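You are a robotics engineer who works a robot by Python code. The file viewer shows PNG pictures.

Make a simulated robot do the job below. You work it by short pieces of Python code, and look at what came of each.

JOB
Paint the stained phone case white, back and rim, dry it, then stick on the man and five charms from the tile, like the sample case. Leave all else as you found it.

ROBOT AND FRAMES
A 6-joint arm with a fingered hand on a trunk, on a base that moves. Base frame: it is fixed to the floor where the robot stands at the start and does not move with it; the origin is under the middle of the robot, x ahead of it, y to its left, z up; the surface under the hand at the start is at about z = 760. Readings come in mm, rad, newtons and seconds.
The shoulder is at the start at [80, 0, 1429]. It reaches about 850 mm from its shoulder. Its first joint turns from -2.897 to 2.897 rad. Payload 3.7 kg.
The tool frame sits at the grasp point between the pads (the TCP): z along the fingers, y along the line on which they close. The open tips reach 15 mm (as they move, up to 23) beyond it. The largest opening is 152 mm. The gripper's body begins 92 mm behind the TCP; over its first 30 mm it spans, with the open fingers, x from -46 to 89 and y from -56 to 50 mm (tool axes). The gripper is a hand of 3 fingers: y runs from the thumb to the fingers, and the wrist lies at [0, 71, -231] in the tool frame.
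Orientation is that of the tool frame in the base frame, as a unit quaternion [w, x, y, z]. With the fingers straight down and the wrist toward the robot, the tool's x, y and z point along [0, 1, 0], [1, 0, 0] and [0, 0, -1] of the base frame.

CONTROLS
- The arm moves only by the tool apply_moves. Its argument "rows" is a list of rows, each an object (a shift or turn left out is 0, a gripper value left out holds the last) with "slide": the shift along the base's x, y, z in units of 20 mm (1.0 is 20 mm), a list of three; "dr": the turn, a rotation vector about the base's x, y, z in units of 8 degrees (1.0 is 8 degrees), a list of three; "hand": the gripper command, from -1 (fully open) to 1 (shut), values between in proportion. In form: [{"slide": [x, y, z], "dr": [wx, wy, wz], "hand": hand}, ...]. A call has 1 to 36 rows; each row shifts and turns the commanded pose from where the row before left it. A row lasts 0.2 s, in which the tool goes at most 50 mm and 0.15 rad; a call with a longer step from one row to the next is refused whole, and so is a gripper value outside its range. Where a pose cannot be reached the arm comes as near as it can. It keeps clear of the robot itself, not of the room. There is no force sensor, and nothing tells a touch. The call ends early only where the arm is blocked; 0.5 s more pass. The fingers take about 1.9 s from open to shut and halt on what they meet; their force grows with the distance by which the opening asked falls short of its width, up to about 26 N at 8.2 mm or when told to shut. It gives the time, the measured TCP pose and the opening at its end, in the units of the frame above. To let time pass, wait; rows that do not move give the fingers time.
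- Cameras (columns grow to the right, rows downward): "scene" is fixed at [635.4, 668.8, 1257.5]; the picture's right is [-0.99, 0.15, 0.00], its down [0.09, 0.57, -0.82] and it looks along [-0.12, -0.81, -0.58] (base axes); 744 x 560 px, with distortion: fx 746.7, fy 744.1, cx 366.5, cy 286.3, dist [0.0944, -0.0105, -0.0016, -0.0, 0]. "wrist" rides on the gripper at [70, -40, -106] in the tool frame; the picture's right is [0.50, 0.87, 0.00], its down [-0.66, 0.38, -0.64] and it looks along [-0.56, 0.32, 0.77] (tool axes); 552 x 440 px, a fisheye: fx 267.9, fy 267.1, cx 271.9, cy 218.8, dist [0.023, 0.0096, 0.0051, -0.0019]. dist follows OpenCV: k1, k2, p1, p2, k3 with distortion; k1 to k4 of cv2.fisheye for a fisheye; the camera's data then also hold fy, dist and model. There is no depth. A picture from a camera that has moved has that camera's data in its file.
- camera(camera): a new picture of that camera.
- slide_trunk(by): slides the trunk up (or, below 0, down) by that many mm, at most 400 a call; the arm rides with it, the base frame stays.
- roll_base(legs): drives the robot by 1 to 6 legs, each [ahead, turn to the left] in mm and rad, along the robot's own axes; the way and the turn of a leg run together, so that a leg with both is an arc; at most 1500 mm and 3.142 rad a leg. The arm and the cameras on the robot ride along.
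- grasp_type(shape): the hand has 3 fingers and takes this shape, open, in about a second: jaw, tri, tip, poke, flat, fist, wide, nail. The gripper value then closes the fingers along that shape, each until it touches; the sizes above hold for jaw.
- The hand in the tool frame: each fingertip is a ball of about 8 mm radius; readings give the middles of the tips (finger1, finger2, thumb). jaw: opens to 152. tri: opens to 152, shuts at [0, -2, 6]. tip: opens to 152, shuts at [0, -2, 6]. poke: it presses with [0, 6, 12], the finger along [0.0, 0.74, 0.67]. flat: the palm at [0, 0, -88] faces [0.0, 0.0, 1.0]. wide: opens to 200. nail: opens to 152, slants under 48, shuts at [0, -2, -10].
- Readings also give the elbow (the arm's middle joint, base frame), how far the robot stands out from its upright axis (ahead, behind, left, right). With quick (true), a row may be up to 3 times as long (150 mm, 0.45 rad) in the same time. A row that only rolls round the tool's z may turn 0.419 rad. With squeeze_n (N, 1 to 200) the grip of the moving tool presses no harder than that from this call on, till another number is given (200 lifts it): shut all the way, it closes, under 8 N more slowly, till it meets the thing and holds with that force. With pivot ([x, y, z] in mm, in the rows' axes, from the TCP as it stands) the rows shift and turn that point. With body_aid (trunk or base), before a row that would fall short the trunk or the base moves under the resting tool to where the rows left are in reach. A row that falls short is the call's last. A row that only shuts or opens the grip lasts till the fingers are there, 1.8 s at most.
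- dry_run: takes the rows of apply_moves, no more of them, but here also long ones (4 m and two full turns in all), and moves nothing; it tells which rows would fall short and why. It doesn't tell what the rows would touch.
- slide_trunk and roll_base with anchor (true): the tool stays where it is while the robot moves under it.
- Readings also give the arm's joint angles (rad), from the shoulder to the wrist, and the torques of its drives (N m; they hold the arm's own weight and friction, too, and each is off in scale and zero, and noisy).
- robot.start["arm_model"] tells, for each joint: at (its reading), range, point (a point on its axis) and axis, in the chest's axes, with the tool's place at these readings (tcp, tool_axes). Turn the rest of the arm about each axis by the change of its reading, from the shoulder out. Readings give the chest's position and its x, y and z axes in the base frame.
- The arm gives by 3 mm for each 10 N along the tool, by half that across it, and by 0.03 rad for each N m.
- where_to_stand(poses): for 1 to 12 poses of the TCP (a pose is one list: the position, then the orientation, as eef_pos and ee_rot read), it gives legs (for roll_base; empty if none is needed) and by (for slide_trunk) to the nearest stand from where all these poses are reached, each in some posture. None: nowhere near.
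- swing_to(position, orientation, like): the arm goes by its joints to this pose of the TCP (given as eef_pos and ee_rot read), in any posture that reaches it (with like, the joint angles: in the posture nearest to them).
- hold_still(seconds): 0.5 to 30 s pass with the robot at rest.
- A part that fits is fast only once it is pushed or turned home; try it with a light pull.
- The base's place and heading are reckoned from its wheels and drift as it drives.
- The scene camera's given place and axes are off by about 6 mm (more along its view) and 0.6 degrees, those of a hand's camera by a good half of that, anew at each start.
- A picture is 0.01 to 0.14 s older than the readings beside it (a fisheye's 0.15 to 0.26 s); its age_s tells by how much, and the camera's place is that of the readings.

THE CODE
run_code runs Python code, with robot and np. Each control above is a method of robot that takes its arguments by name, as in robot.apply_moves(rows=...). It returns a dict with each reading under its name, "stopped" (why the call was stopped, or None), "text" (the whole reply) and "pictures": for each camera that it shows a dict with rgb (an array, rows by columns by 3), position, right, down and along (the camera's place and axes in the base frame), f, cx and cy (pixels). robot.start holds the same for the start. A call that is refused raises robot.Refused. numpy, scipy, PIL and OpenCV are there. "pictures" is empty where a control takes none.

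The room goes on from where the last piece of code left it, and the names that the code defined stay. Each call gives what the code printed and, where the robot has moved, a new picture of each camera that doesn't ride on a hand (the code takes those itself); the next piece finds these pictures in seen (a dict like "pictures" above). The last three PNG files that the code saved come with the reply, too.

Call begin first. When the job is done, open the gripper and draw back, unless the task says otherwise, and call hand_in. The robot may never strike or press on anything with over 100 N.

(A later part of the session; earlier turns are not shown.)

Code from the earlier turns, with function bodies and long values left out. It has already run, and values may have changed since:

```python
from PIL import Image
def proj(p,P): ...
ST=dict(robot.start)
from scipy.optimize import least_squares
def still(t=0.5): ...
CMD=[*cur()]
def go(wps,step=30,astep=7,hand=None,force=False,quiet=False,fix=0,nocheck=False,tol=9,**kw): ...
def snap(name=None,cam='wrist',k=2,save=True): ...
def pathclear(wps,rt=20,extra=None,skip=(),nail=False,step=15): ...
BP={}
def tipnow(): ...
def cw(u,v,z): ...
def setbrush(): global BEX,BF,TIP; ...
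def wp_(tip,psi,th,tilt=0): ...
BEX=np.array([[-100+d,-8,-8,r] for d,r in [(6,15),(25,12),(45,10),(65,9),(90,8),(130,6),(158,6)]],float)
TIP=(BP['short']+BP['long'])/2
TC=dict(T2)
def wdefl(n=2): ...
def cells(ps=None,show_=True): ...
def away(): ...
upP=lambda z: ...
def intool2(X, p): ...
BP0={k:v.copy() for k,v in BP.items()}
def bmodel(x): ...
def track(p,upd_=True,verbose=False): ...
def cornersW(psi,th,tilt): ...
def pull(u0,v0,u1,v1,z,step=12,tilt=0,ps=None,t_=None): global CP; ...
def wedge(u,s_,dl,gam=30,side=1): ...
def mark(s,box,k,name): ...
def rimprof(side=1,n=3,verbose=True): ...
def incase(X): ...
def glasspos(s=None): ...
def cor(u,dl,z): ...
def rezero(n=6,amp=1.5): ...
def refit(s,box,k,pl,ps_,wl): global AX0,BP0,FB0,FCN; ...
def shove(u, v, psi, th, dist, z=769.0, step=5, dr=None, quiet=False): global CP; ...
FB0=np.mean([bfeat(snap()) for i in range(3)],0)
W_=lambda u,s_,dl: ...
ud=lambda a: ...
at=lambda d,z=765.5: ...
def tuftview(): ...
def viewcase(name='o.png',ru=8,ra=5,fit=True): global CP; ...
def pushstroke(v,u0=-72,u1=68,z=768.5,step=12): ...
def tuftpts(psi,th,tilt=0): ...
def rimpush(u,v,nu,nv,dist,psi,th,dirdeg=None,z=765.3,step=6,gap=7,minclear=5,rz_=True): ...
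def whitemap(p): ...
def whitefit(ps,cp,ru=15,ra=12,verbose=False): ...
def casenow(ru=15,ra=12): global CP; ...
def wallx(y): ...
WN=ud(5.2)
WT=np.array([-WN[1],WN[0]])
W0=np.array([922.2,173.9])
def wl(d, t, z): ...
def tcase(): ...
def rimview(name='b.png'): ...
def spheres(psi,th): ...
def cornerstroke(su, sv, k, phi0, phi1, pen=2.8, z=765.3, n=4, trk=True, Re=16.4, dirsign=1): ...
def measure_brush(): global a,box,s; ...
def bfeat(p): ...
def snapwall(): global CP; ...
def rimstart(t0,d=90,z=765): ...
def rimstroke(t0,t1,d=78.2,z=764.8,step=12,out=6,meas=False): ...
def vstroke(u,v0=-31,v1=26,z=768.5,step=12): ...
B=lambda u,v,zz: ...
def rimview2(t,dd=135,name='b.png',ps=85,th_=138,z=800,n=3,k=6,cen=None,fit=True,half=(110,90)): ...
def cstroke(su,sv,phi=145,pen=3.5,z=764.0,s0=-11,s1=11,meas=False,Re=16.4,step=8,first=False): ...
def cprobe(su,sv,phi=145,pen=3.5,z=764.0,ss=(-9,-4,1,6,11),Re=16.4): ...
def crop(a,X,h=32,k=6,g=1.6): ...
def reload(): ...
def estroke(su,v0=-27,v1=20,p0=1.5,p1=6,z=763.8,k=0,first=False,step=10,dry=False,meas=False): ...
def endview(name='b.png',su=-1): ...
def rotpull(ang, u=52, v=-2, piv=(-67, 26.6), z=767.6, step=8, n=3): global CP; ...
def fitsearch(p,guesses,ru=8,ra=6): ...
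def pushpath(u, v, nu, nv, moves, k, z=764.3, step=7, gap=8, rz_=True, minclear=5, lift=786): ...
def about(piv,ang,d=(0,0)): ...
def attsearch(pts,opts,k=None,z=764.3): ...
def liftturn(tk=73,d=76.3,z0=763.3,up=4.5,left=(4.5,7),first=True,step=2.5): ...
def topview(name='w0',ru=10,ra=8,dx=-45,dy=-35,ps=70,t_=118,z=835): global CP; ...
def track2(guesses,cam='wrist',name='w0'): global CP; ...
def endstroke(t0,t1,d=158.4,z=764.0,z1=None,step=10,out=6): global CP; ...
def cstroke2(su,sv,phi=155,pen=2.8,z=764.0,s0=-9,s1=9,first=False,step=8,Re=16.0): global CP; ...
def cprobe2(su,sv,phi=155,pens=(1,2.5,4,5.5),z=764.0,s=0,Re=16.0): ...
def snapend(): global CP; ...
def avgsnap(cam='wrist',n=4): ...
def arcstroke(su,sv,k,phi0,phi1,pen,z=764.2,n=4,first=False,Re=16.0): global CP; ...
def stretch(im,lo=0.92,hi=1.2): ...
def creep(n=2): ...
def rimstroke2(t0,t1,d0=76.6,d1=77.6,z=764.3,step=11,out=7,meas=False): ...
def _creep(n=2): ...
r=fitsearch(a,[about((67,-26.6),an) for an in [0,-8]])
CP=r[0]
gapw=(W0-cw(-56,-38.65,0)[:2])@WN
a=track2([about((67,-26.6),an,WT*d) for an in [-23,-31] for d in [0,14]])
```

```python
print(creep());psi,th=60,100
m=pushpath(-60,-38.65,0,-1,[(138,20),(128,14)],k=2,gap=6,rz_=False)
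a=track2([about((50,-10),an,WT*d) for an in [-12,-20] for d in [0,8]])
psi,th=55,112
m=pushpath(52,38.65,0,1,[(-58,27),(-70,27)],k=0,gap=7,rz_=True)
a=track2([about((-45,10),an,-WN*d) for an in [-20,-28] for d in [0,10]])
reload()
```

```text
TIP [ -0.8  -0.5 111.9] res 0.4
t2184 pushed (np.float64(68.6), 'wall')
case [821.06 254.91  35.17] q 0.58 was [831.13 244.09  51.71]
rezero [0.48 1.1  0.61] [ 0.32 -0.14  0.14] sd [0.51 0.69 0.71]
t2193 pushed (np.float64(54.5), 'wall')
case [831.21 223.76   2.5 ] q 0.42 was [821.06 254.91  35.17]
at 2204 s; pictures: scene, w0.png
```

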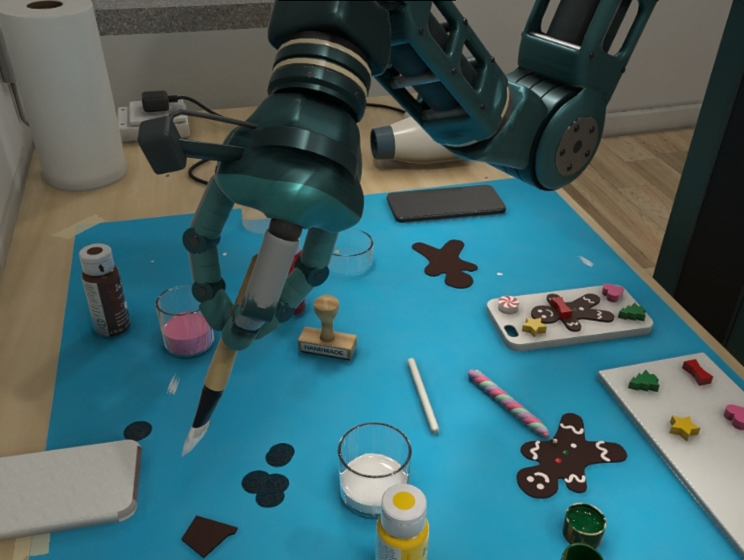

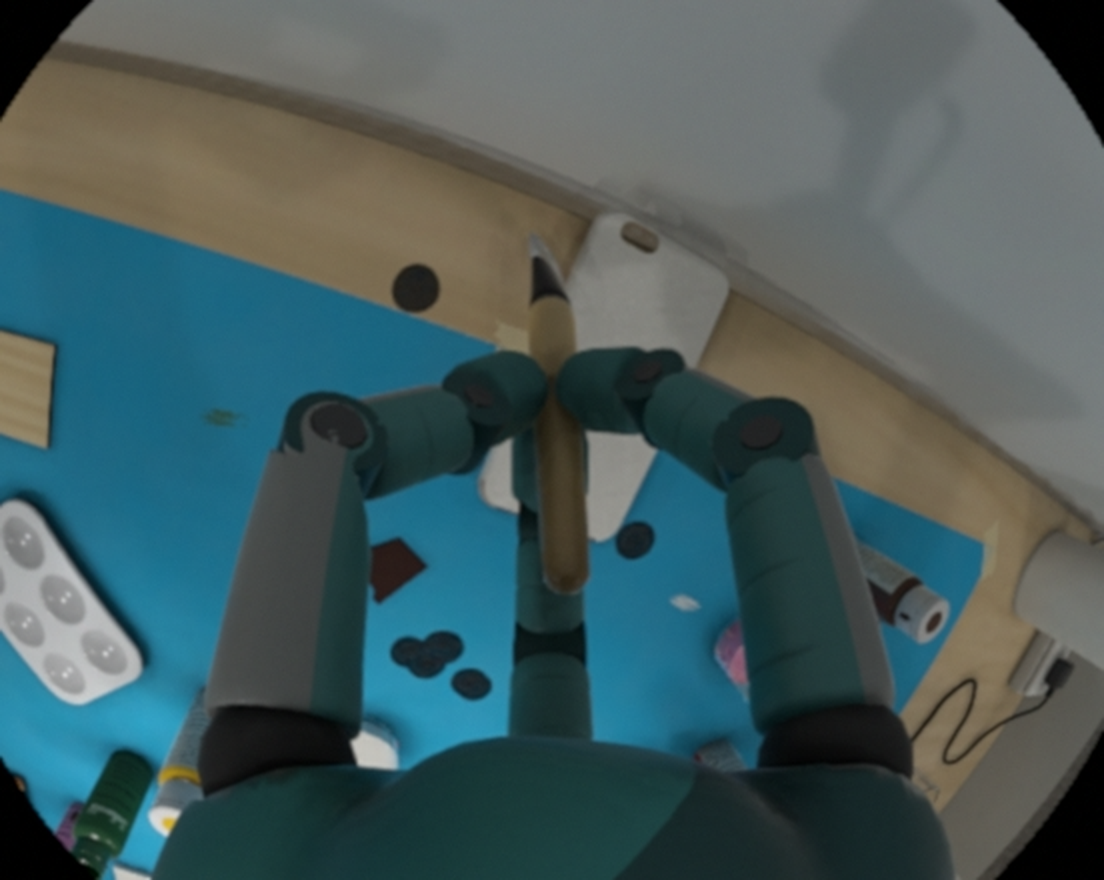

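```python
psi,th=90,107;cp=CP.copy()
tc=(cw(-79,0,0)[:2]-W0)@WT
wp=[wl(200,tc,825),wl(185,tc,785),(*wl(183,tc,772),10)];print(pathclear(wp,12,BEX[1:])[:2])
go(wp,step=25,quiet=True);rezero(4);print(creep());still();a=track2([CP]);tc=(cw(-40,0,0)[:2]-W0)@WT
go([(*wl(178,tc,764),4)],quiet=True);still();d0=wdefl(1)
for d in [164,161,159.5,158]:
    go([(*wl(d,tc,764),4)],quiet=True);still();print(d,wdefl(1)-d0,tipnow())
go([(*wl(168,tc,764.5),4)],quiet=True);still();a=track2([CP,CP+np.r_[WN*8,0]]);print((W0-CP[:2])@WN)
```

```text
((np.float64(93.9), 'pinkg', 14, array([703., 186., 874.])), np.float64(0.0))
rezero [-0.31 -1.24 -0.42] [-0.63  0.22 -0.27] sd [0.61 1.32 0.3 ]
TIP [ -0.1  -0.2 112.5] res 0.8
case [830.11 227.83   2.02] q 0.57 was [831.21 223.76   2.5 ]
164 [ 0.07 -0.29 -0.08] [753.1  224.39 765.26]
161 [-0.84 -0.43 -0.31] [756.16 225.11 765.85]
159.5 [-2.64 -0.08 -0.76] [758.47 225.49 765.01]
158 [-3.67  0.24 -0.97] [758.5  224.99 763.66]
case [836.97 224.22   3.02] q 0.57 was [830.11 227.83   2.02]
80.31380056859719
at 2218 s; pictures: scene, w0.png
```

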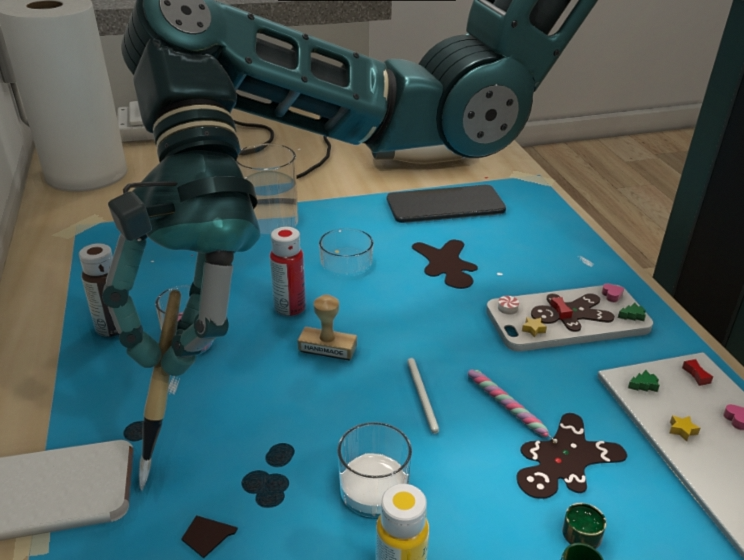

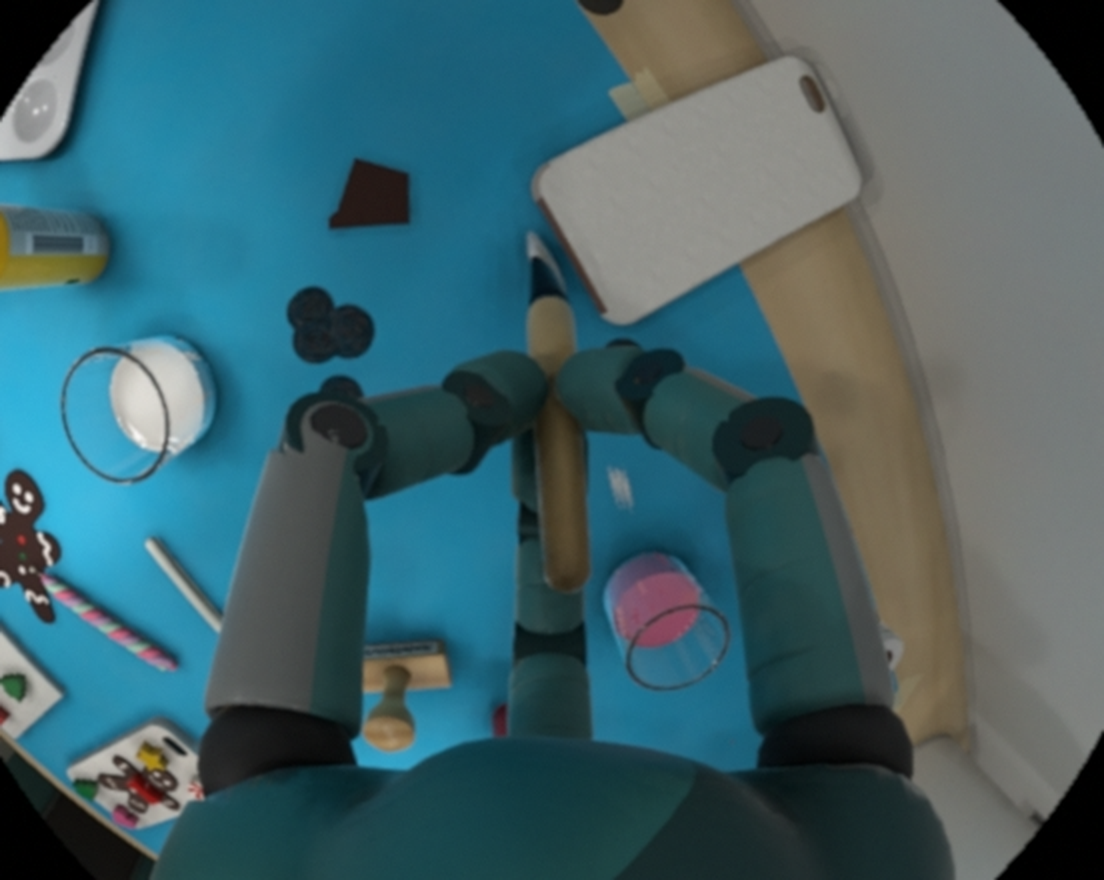

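```python
ims=[]
for t0,t1 in [(17,-10),(-38,-12)]*3:
    a=endstroke(t0,t1,d=158.3,z=763.7);ims.append(crop(a,cw(-79,0,765),h=50,k=6,g=1.4))
Image.fromarray(np.vstack([np.hstack(ims[:3]),np.hstack(ims[3:])])).save('b.png')
```

```text
t2221 [1.25 0.05 2.41] [838.22 224.27   5.42] 0.58
t2224 [ 0.41  1.61 -0.06] [838.64 225.89   5.36] 0.57
t2226 [-5.31 -5.64  0.18] [833.33 220.25   5.54] 0.55
t2229 [0.99 0.25 0.  ] [834.32 220.5    5.54] 0.56
t2231 [ 3.63  3.43 -0.29] [837.95 223.93   5.26] 0.59
t2234 [-0.05  1.31 -0.04] [837.9  225.23   5.22] 0.57
at 2234 s; pictures: scene, b.png
```

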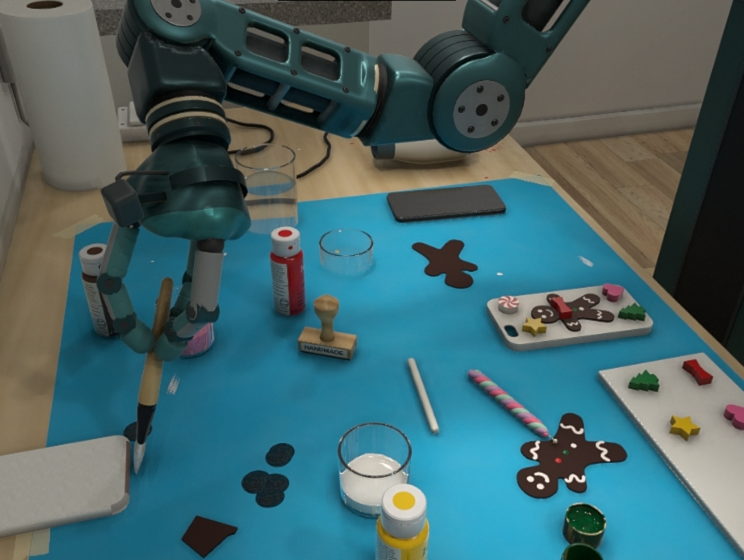

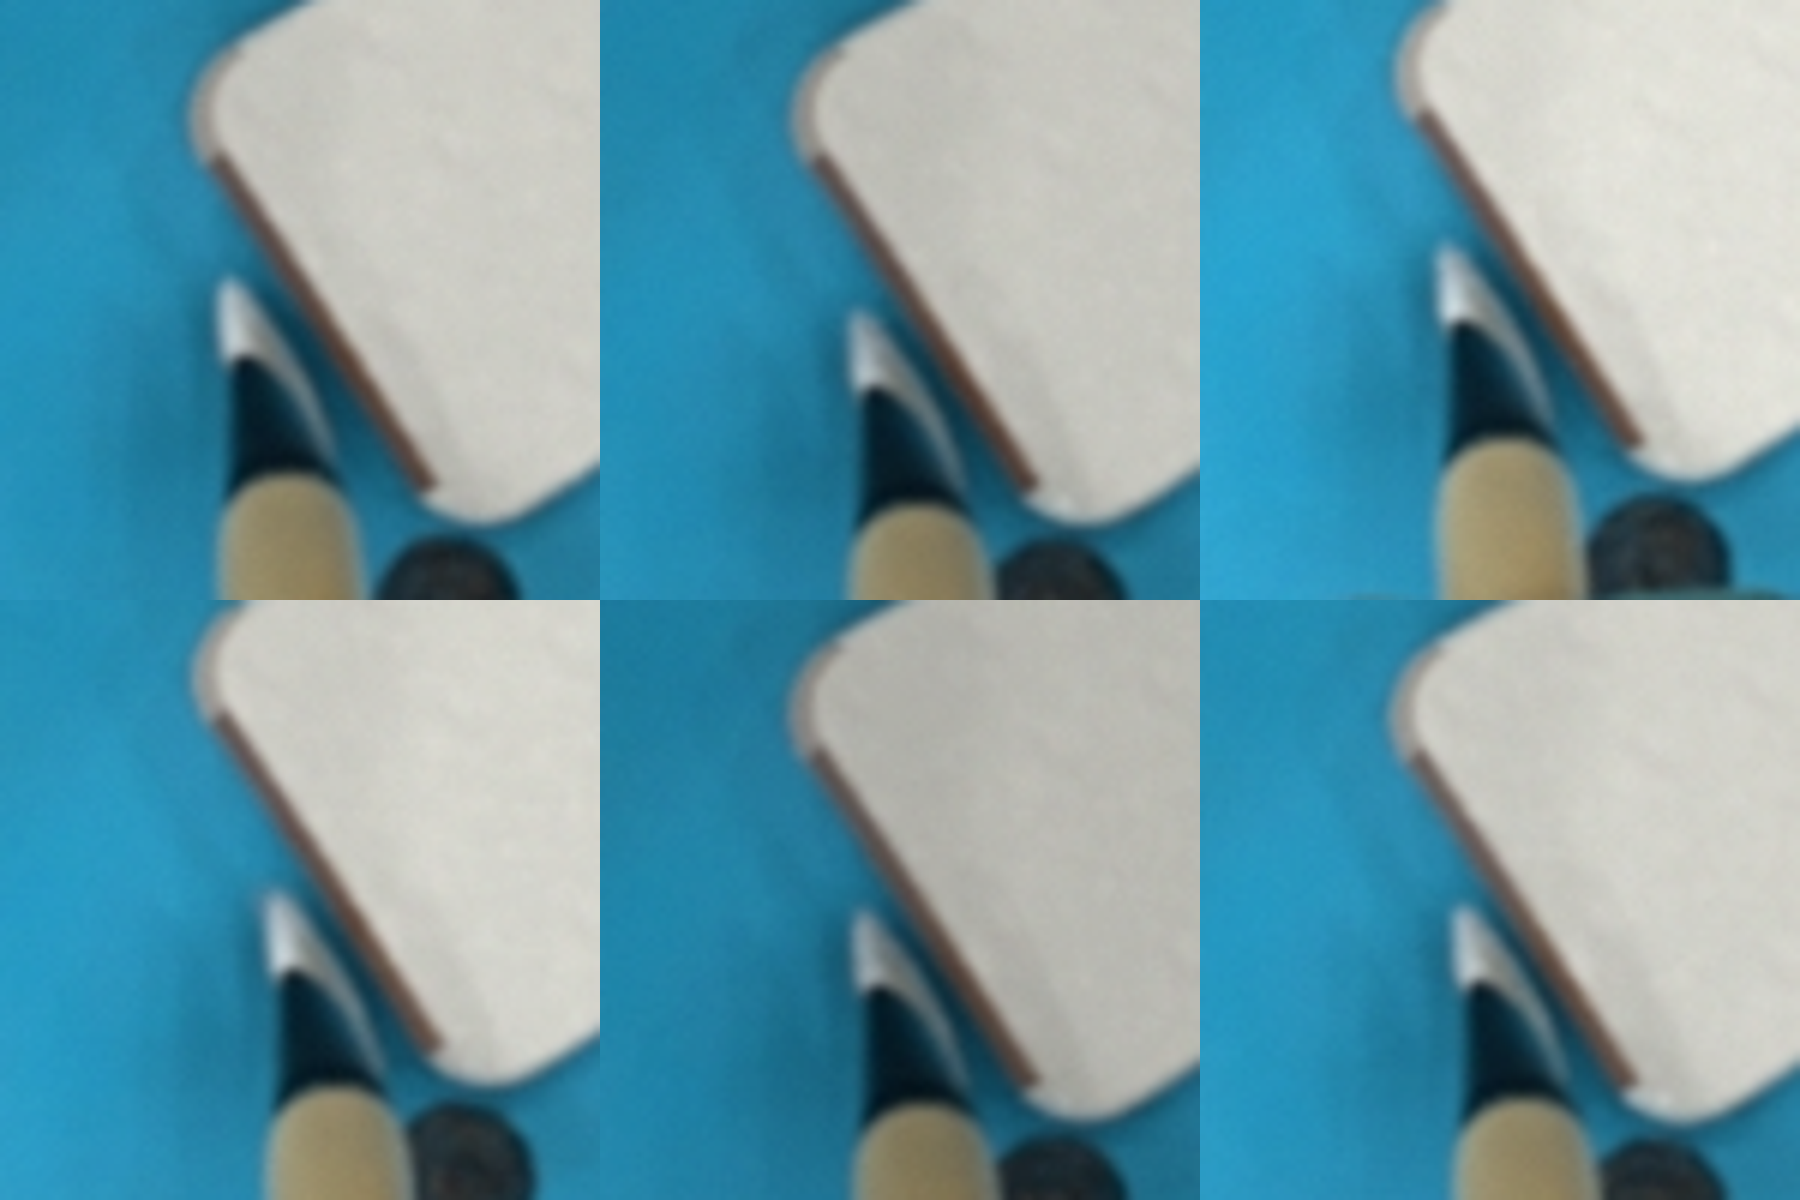

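```python
ims=[]
for t0,t1 in [(17,-10),(-38,-12)]*3:
    a=endstroke(t0,t1,d=158.0,z=762.6);ims.append(crop(a,cw(-79,0,765),h=50,k=6,g=1.4));print(tipnow())
Image.fromarray(np.vstack([np.hstack(ims[:3]),np.hstack(ims[3:])])).save('b.png')
```

```text
t2236 [ 0.48 -3.79  0.68] [838.37 221.44   5.9 ] 0.60
[754.83 207.81 764.51]
t2239 [-3.68  4.34 -0.33] [834.69 225.79   5.57] 0.55
[755.93 201.71 763.91]
t2242 [-0.12 -5.19  0.18] [834.57 220.59   5.76] 0.55
[754.13 210.41 764.91]
t2244 [-0.34  4.45 -0.3 ] [834.23 225.04   5.45] 0.55
[757.23 201.51 764.61]
t2247 [-0.31 -0.34  0.14] [833.92 224.7    5.59] 0.55
[756.03 208.01 764.51]
t2249 [-0.15  0.38 -0.03] [833.77 225.08   5.56] 0.55
[756.63 205.31 764.51]
at 2249 s; pictures: scene, b.png
```

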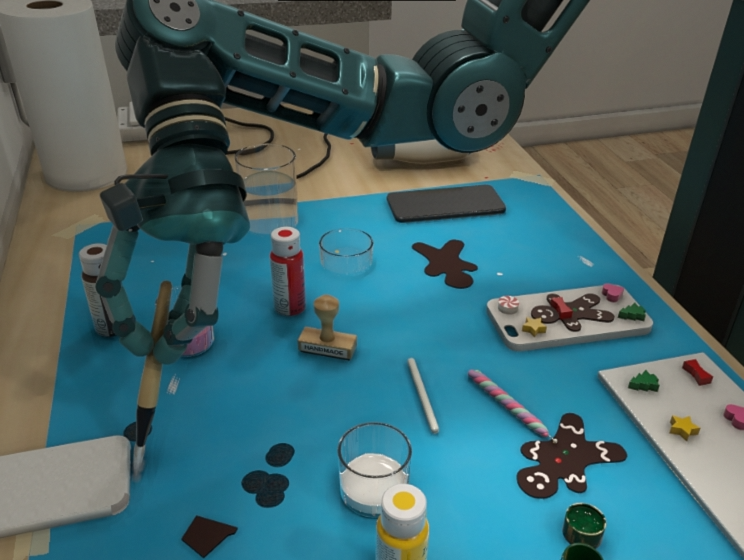

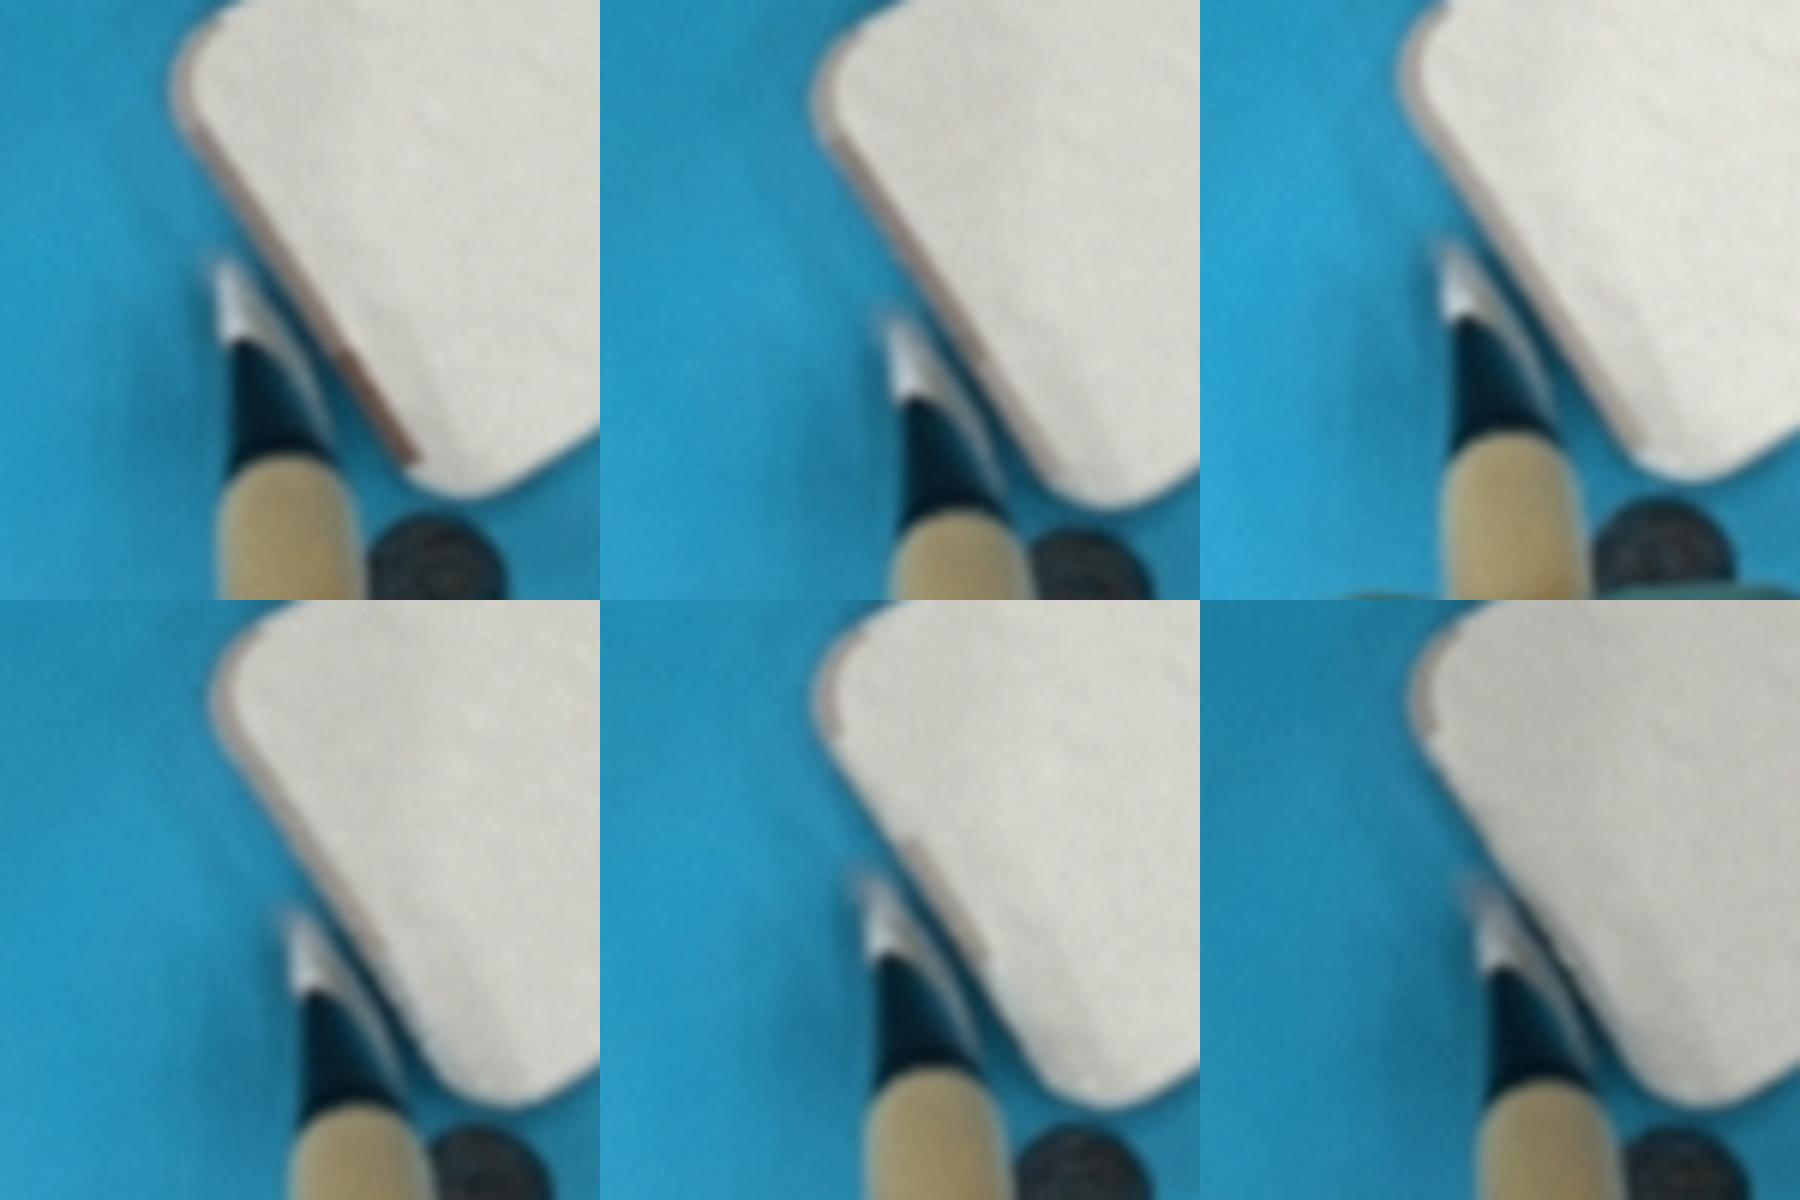

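```python
for t0,t1 in [(19,-14),(-38,-8)]: a=endstroke(t0,t1,d=158.0,z=762.6)
snapend();reload();psi,th=65,107;ims=[]
for i in range(6):
    snapend();a=cstroke2(-1,1,phi=155,pen=4.8,z=763.8,first=(i==0));ims.append(crop(a,cw(-75,30,765),h=50,k=6,g=1.4));print(tipnow())
Image.fromarray(np.vstack([np.hstack(ims[:3]),np.hstack(ims[3:])])).save('b.png')
```

```text
t2252 [ 0.29 -5.34  0.86] [834.06 219.74   6.42] 0.55
t2254 [-0.08  5.82 -0.93] [833.98 225.57   5.49] 0.55
rezero [0.63 0.86 0.25] [-0.06 -0.29 -0.11] sd [0.3  0.33 0.6 ]
TIP [ -1.6  -0.5 112.9] res 0.3
t2273 [-3.71 -3.39  0.41] [834.46 222.25   5.61] 0.54
[753.81 263.46 764.35]
t2276 [-3.67 -3.27  0.43] [834.81 218.92   5.63] 0.54
[754.52 260.03 764.55]
t2279 [-4.2  -3.26  0.34] [834.59 215.57   5.54] 0.53
[754.52 256.23 763.95]
t2282 [-4.17 -4.81  2.4 ] [834.91 210.81   7.6 ] 0.63
[755.62 251.43 764.15]
t2285 [-4.41  3.55  0.27] [835.3  212.28   5.47] 0.54
[756.52 245.63 764.05]
t2288 [-3.26 -4.02  0.5 ] [836.12 208.36   5.7 ] 0.54
[756.42 248.93 763.05]
at 2288 s; pictures: scene, b.png
```

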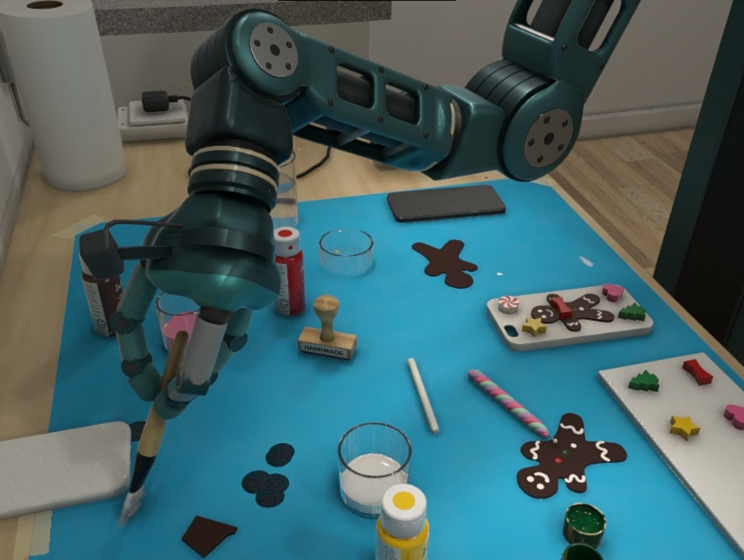

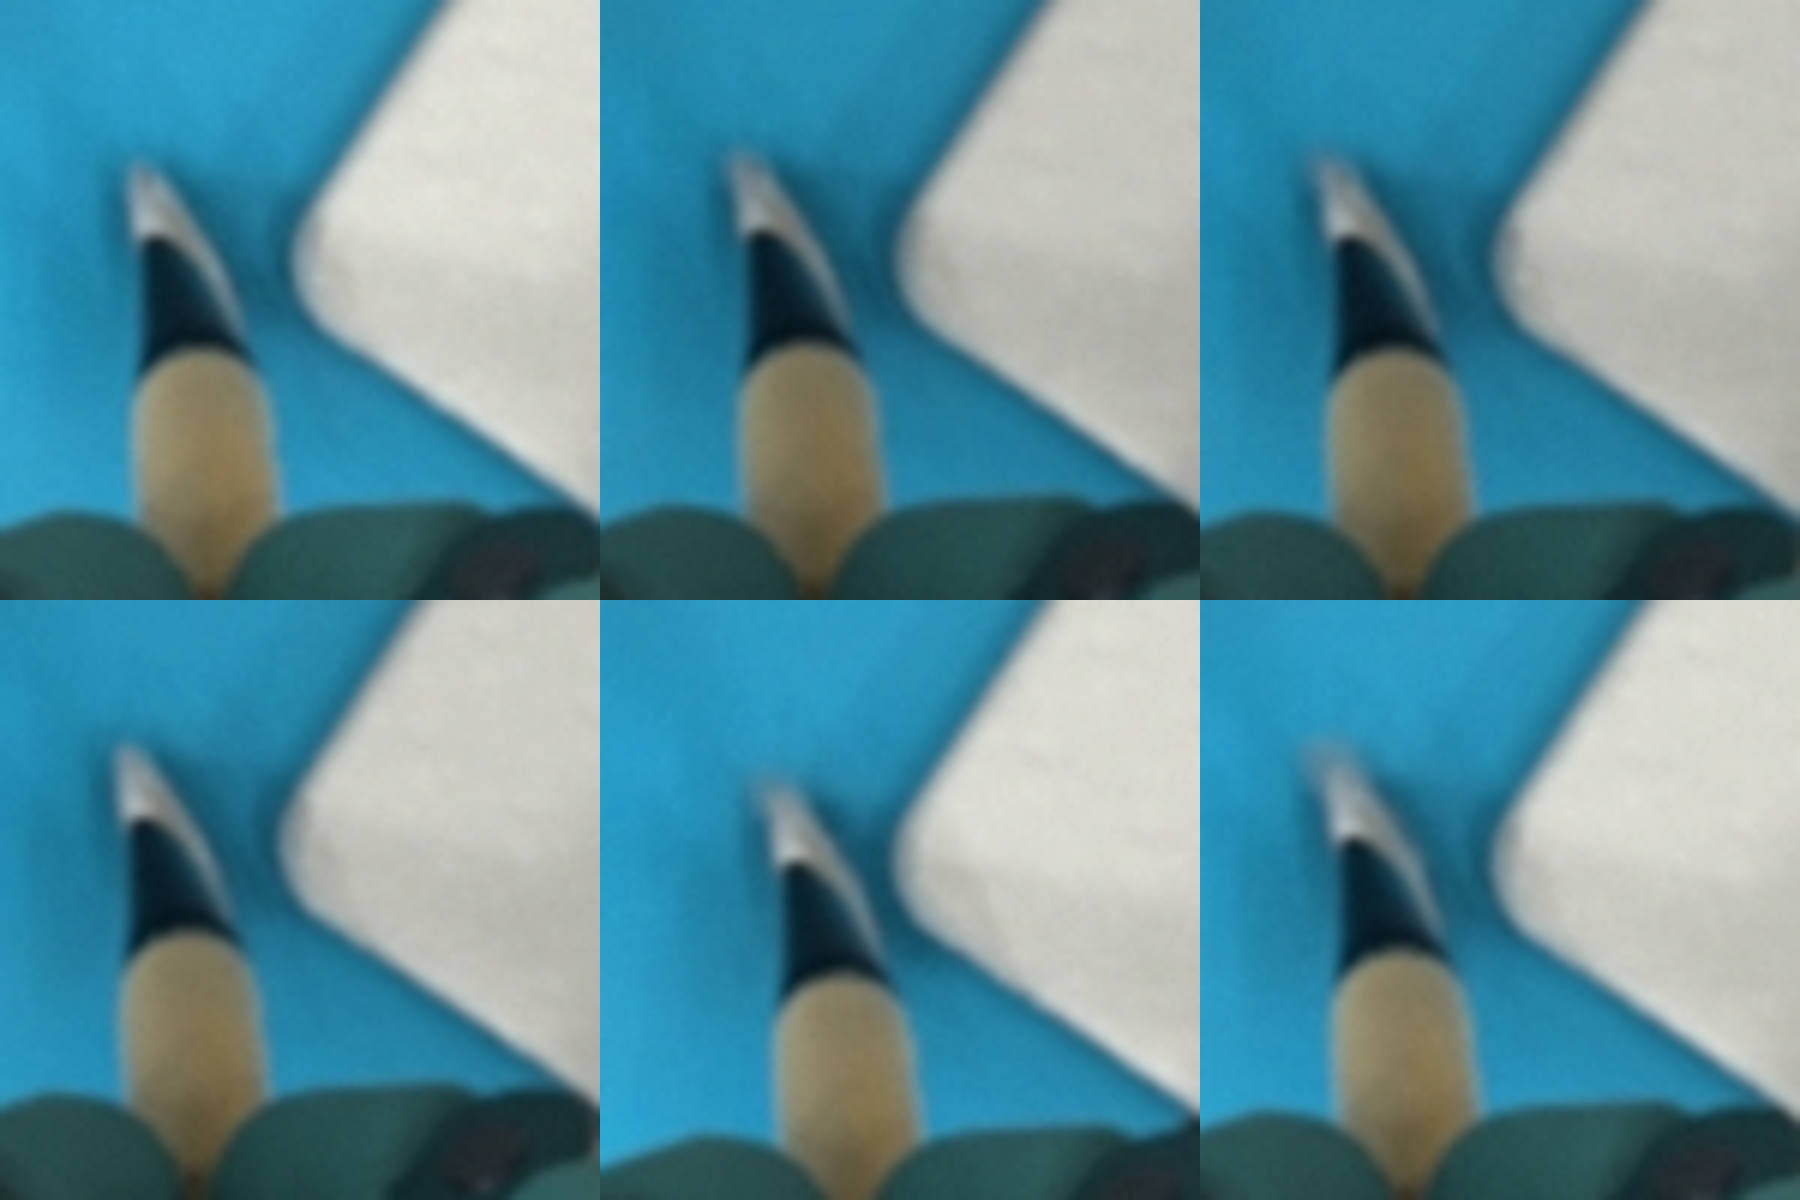

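```python
snapend();psi,th=58,114
m=pushpath(55,38.65,0,1,[(-90,25),(-100,25)],k=0,gap=7,rz_=True)
a=track2([about((-45,10),an,-WN*d) for an in [-16,-24,-32] for d in [0,10]])
print([(v,round((W0-cw(79,v,0)[:2])@WN,1)) for v in [-25,-10,0,10,25]])
```

```text
rezero [ 1.3  -2.03  0.51] [ 0.13 -0.3   0.17] sd [0.55 1.11 0.92]
t2297 pushed (np.float64(28.8), 'wall')
case [827.44 184.68 -23.71] q 0.26 was [839.76 208.16   5.2 ]
[(-25, np.float64(36.3)), (-10, np.float64(29.1)), (0, np.float64(24.2)), (10, np.float64(19.4)), (25, np.float64(12.1))]
at 2297 s; pictures: scene, w0.png
```

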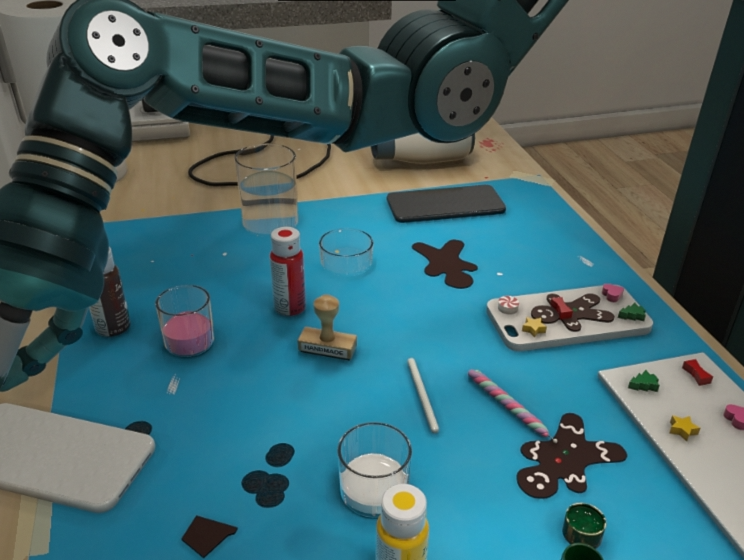

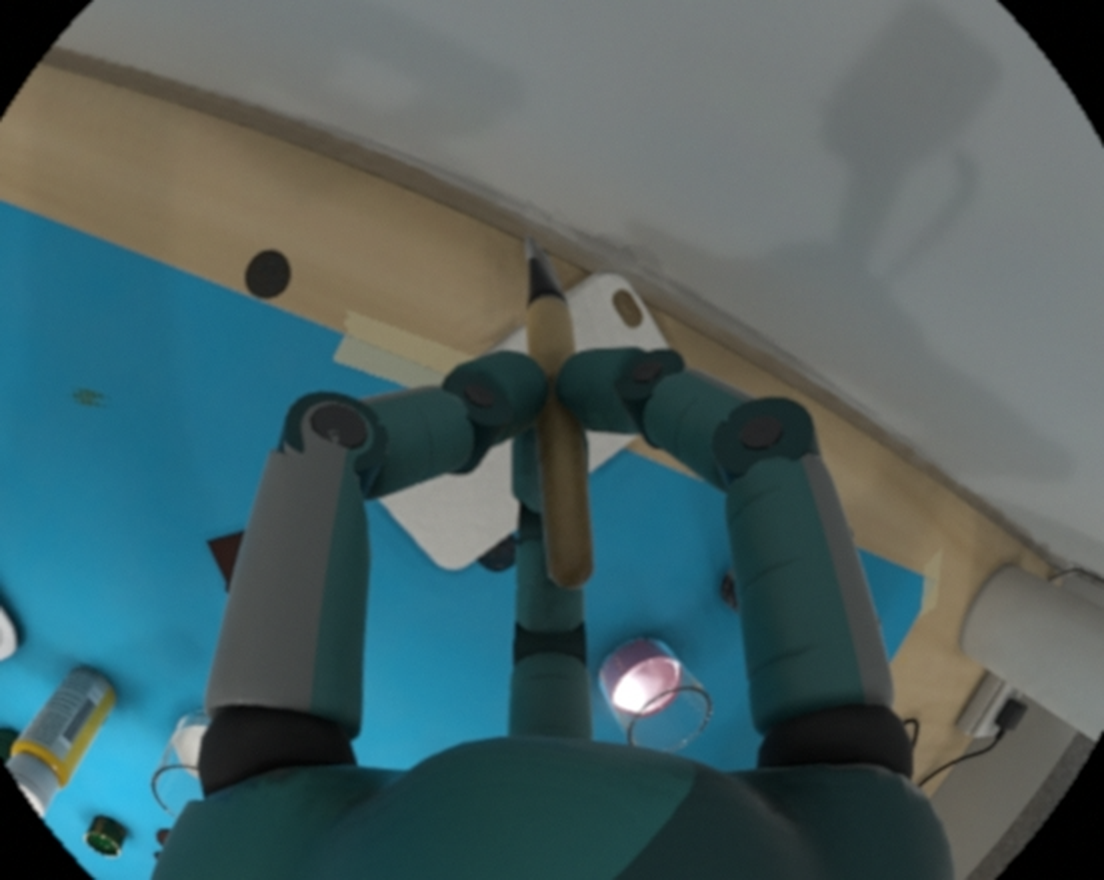

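```python
a=topview(dx=-10,dy=-60,ps=66,t_=116,z=815);print(creep())
psi,th=CP[2]+90,116
m=pushpath(79,-7,1,0,[(CP[2]+176,45)],k=1,gap=5,rz_=True,z=764.5)
a=track2([CP+np.r_[m,da] for da in [-8,0,8]])
```

```text
case [824.85 191.09 -24.98] q 0.50
TIP [ -1.3   2.4 113.7] res 2.8
rezero [-0.4  -0.89 -0.17] [ 0.24  0.02 -0.08] sd [0.65 0.29 0.44]
t2309 pushed (np.float64(34.0), 'wall')
case [780.26 208.96 -23.16] q 0.58 was [824.85 191.09 -24.98]
at 2309 s; pictures: scene, w0.png
```

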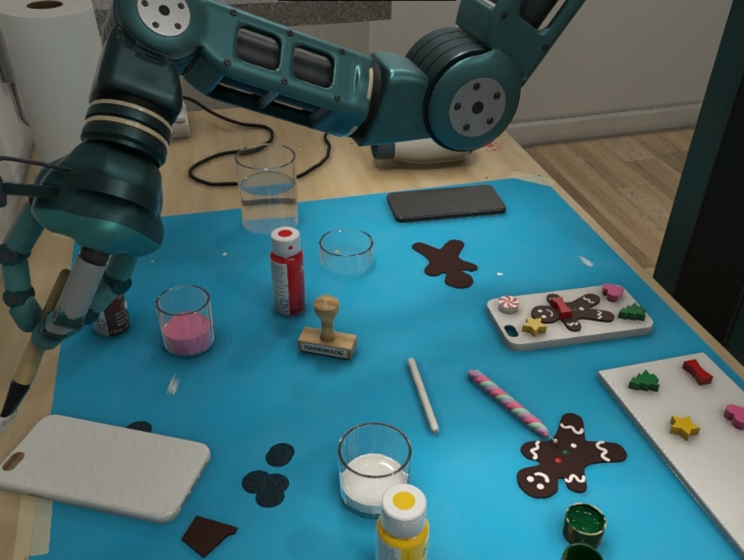

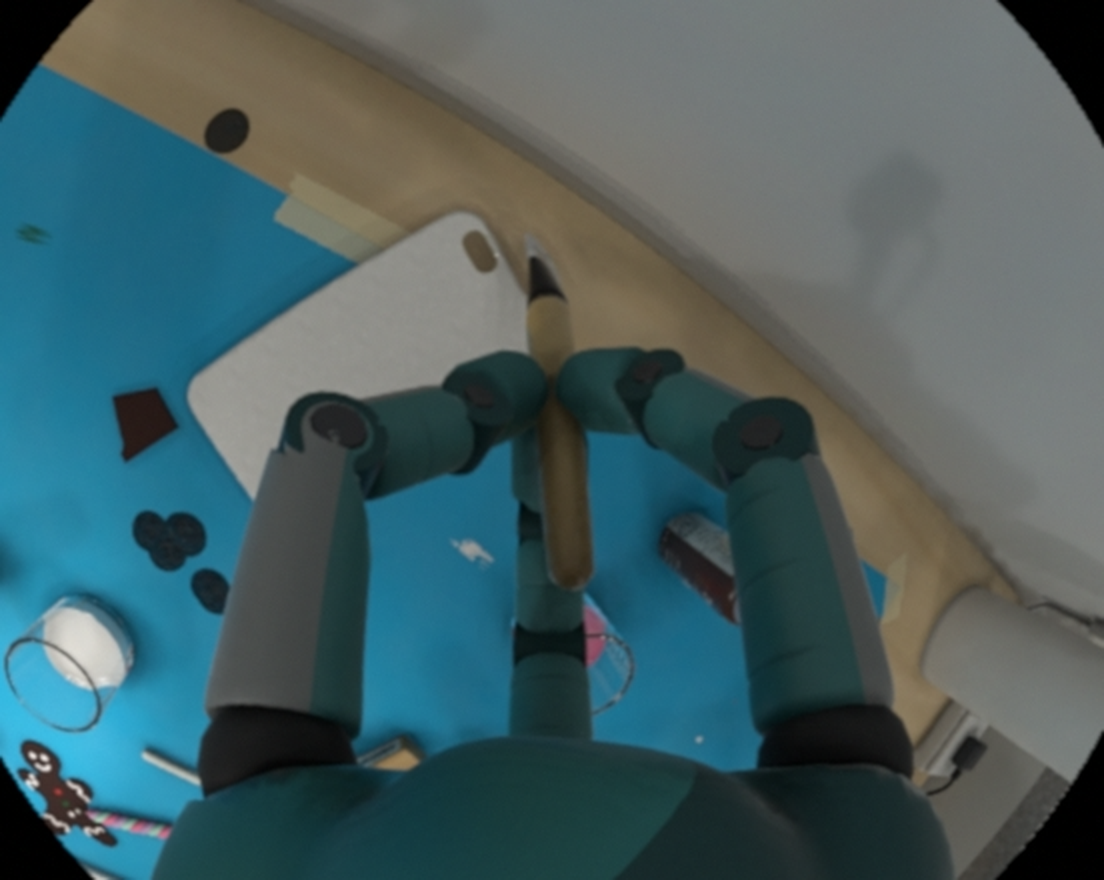

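```python
psi,th=45,100
m=pushpath(-42,38.65,0,1,[(-108,25),(-92,20),(-80,18)],k=0,gap=7,rz_=True,z=764.5)
a=track2([about((60,0),an) for an in [22,30,38]],cam='scene',name=None);print(creep())
```

```text
rezero [-0.41  0.79 -1.08] [-0.27  0.17  0.31] sd [0.55 0.26 0.65]
t2318 pushed (np.float64(70.5), 'wall')
case [771.27 173.41  -4.58] q 0.49 was [780.26 208.96 -23.16]
TIP [ -1.7  -1.3 113.4] res 0.1
at 2318 s; pictures: scene
```

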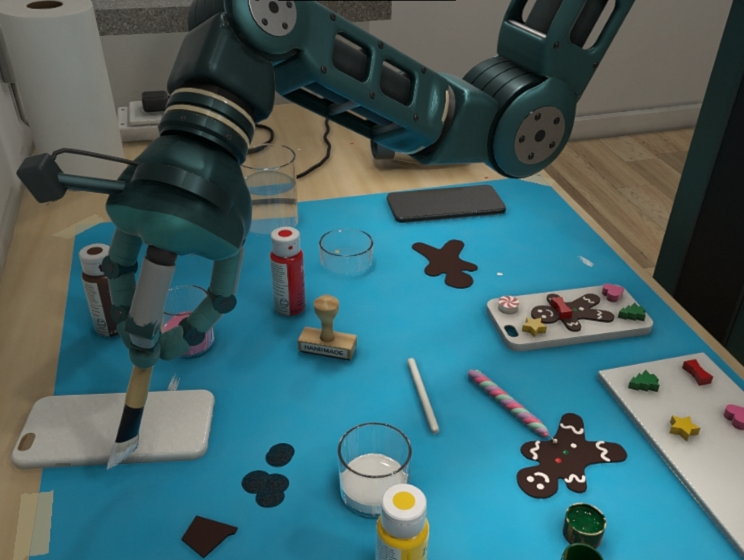

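```python
psi,th=94,113
m=pushpath(79,8,1,0,[(178,58)],k=2,gap=7,rz_=True,z=764.5)
a=track2([CP+np.r_[m,da] for da in [0,8,16]],cam='scene',name=None)
away();s=avgsnap('scene',6);r=whitefit([s],CP,6,4);CP=r[0];print(r);M=cells()
u=proj(s,cw(0,0,765)).astype(int);Image.fromarray(np.clip(s['rgb']*1.3,0,255).astype(np.uint8)).crop((u[0]-115,u[1]-60,u[0]+115,u[1]+60)).resize((1840,960),Image.BICUBIC).save('o.png')
```

```text
rezero [-0.32  0.18 -0.06] [ 0.24  0.28 -0.32] sd [0.54 0.41 0.73]
t2328 pushed (np.float64(43.0), 'brown')
case [712.   173.52  -0.5 ] q 0.51 was [771.27 173.41  -4.58]
(array([717.38, 165.55,  -3.54]), 0.5181485414505005)
   v:  27    9   -9  -27
 66.5   88   98  101  101
 47.5  101  101  101  102
 28.5  101  101  101  102
  9.5  102  102  102  101
 -9.5  102  102  102  101
-28.5  102  102  102  102
-47.5  102  102  102  102
-66.5  102  102  102  102
at 2331 s; pictures: scene, o.png
```

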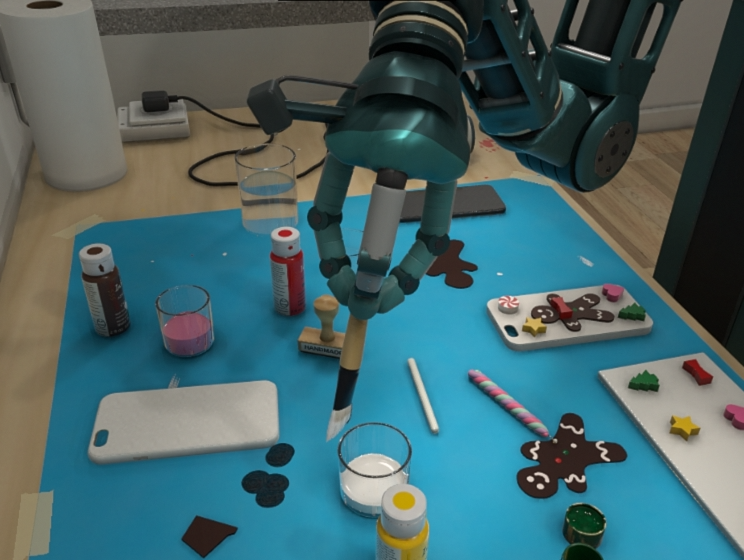

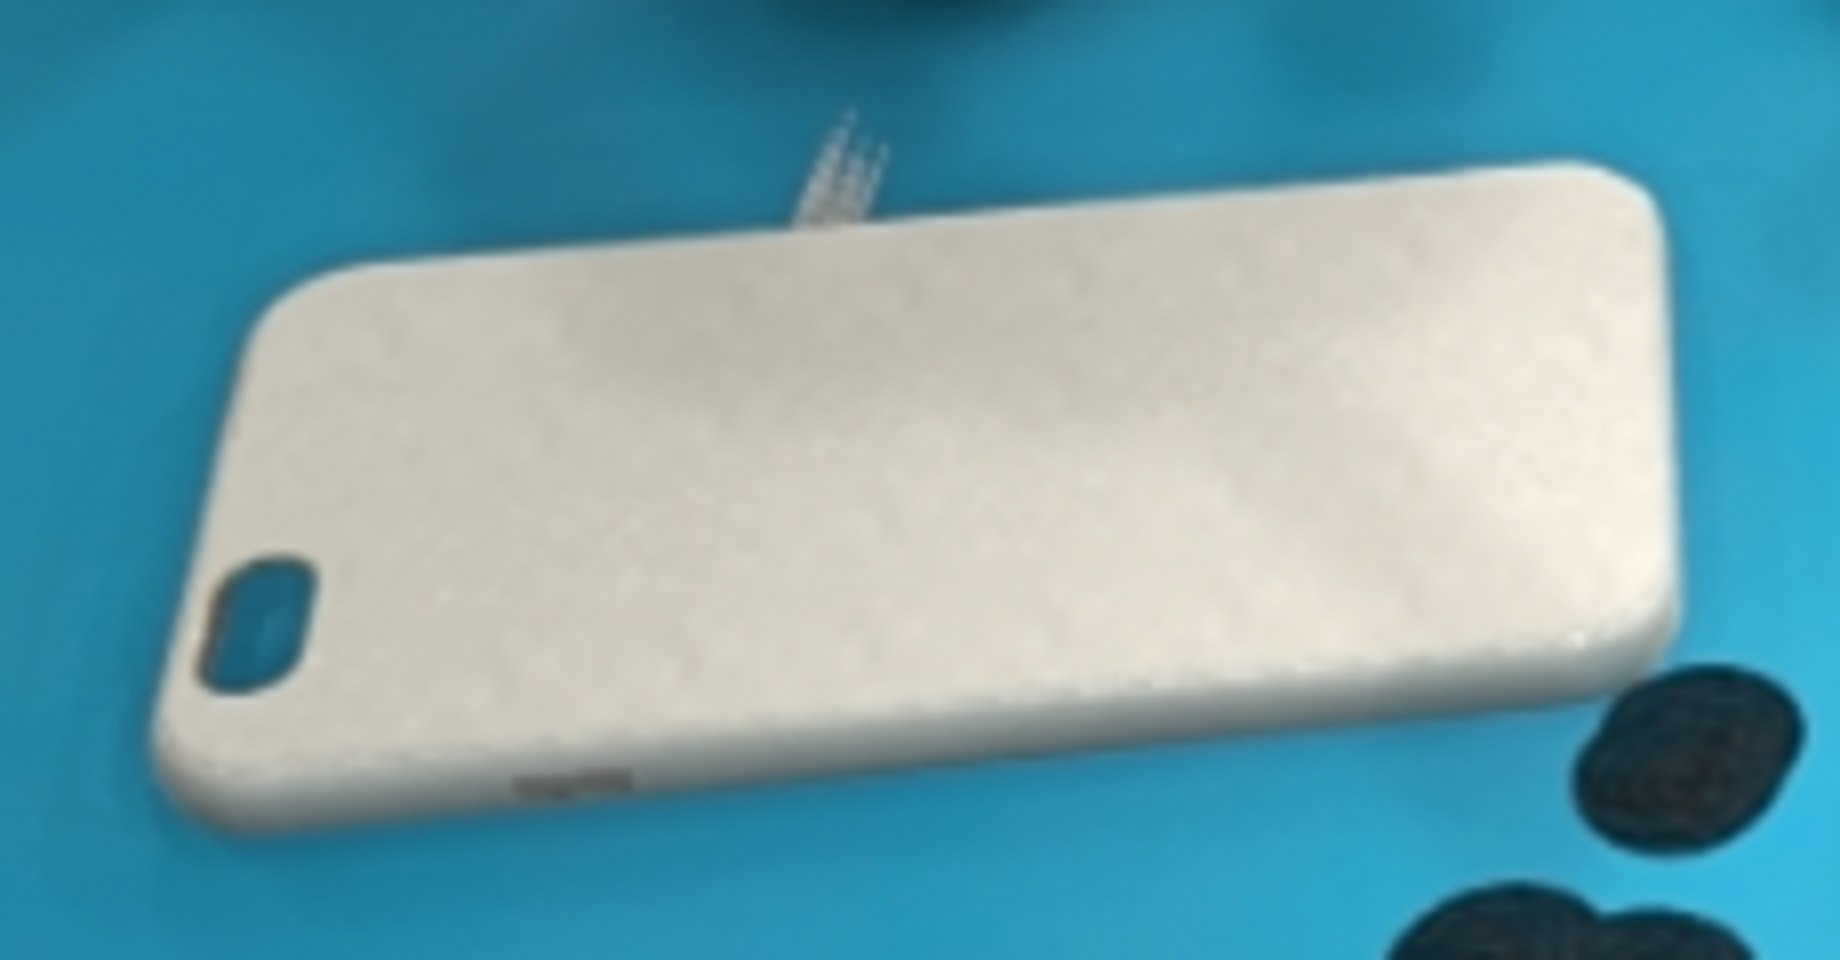

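```python
def camat(P,R):
    c=dict(TC);P0,R0_=np.zeros(3),np.eye(3)
    c['position']=P+R@TC['position'];c['right']=R@TC['right'];c['down']=R@TC['down'];c['along']=R@TC['along'];return c
def bestview(X,nrm,N=1500,seed=0):
    rng=np.random.default_rng(seed);out=[];q0=np.array(ST['joint angles'])
    for i in range(N):
        ps,t_=rng.uniform(0,100),rng.uniform(50,140);tip=np.r_[X[:2]+rng.uniform(-130,130,2),rng.uniform(795,860)]
        P,R=wp_(tip,ps,t_);c=camat(P,R);d=c['position']-X;L=np.linalg.norm(d);u=proj(c,X)
        if not(60<u[0]<490 and 25<u[1]<125) or abs(u[0]-272)<45 and u[1]>70: continue
        out.append((d@nrm/L/L,ps,t_,tip))
    out.sort(key=lambda x:-x[0])
    for sc,ps,t_,tip in out[:60]:
        w=[(CMD[0]+[0,0,max(.1,865-tipnow()[2])],CMD[1]),wp_((tip[0],tip[1],865),ps,t_),wp_(tip,ps,t_)];c=pathclear(w,12,BEX)
        if c[0][0]>20 and c[1]<0.5: print(round(sc*1000,2),ps,t_,tip,c[0][:2]);return w
ims=[]
for X,n in [(cw(0,-38,765),np.array([0,-1,0])),(cw(79,0,765),np.array([1,0,0]))]:
    w=bestview(X,n)
    if w is None: print('none');continue
    go(w,step=25,quiet=True);still();a=avgsnap();ims.append(crop(a,X,h=80,k=6,g=1.3))
Image.fromarray(np.hstack(ims)).save('b.png')
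```

```text
2.11 39.098013012698004 53.1037064323928 [673.1    3.14 827.56] (np.float64(31.4), 'red')
1.44 33.23240215928246 50.33858255453342 [754.92 247.83 800.21] (np.float64(33.0), 'red')
at 2340 s; pictures: scene, b.png
```

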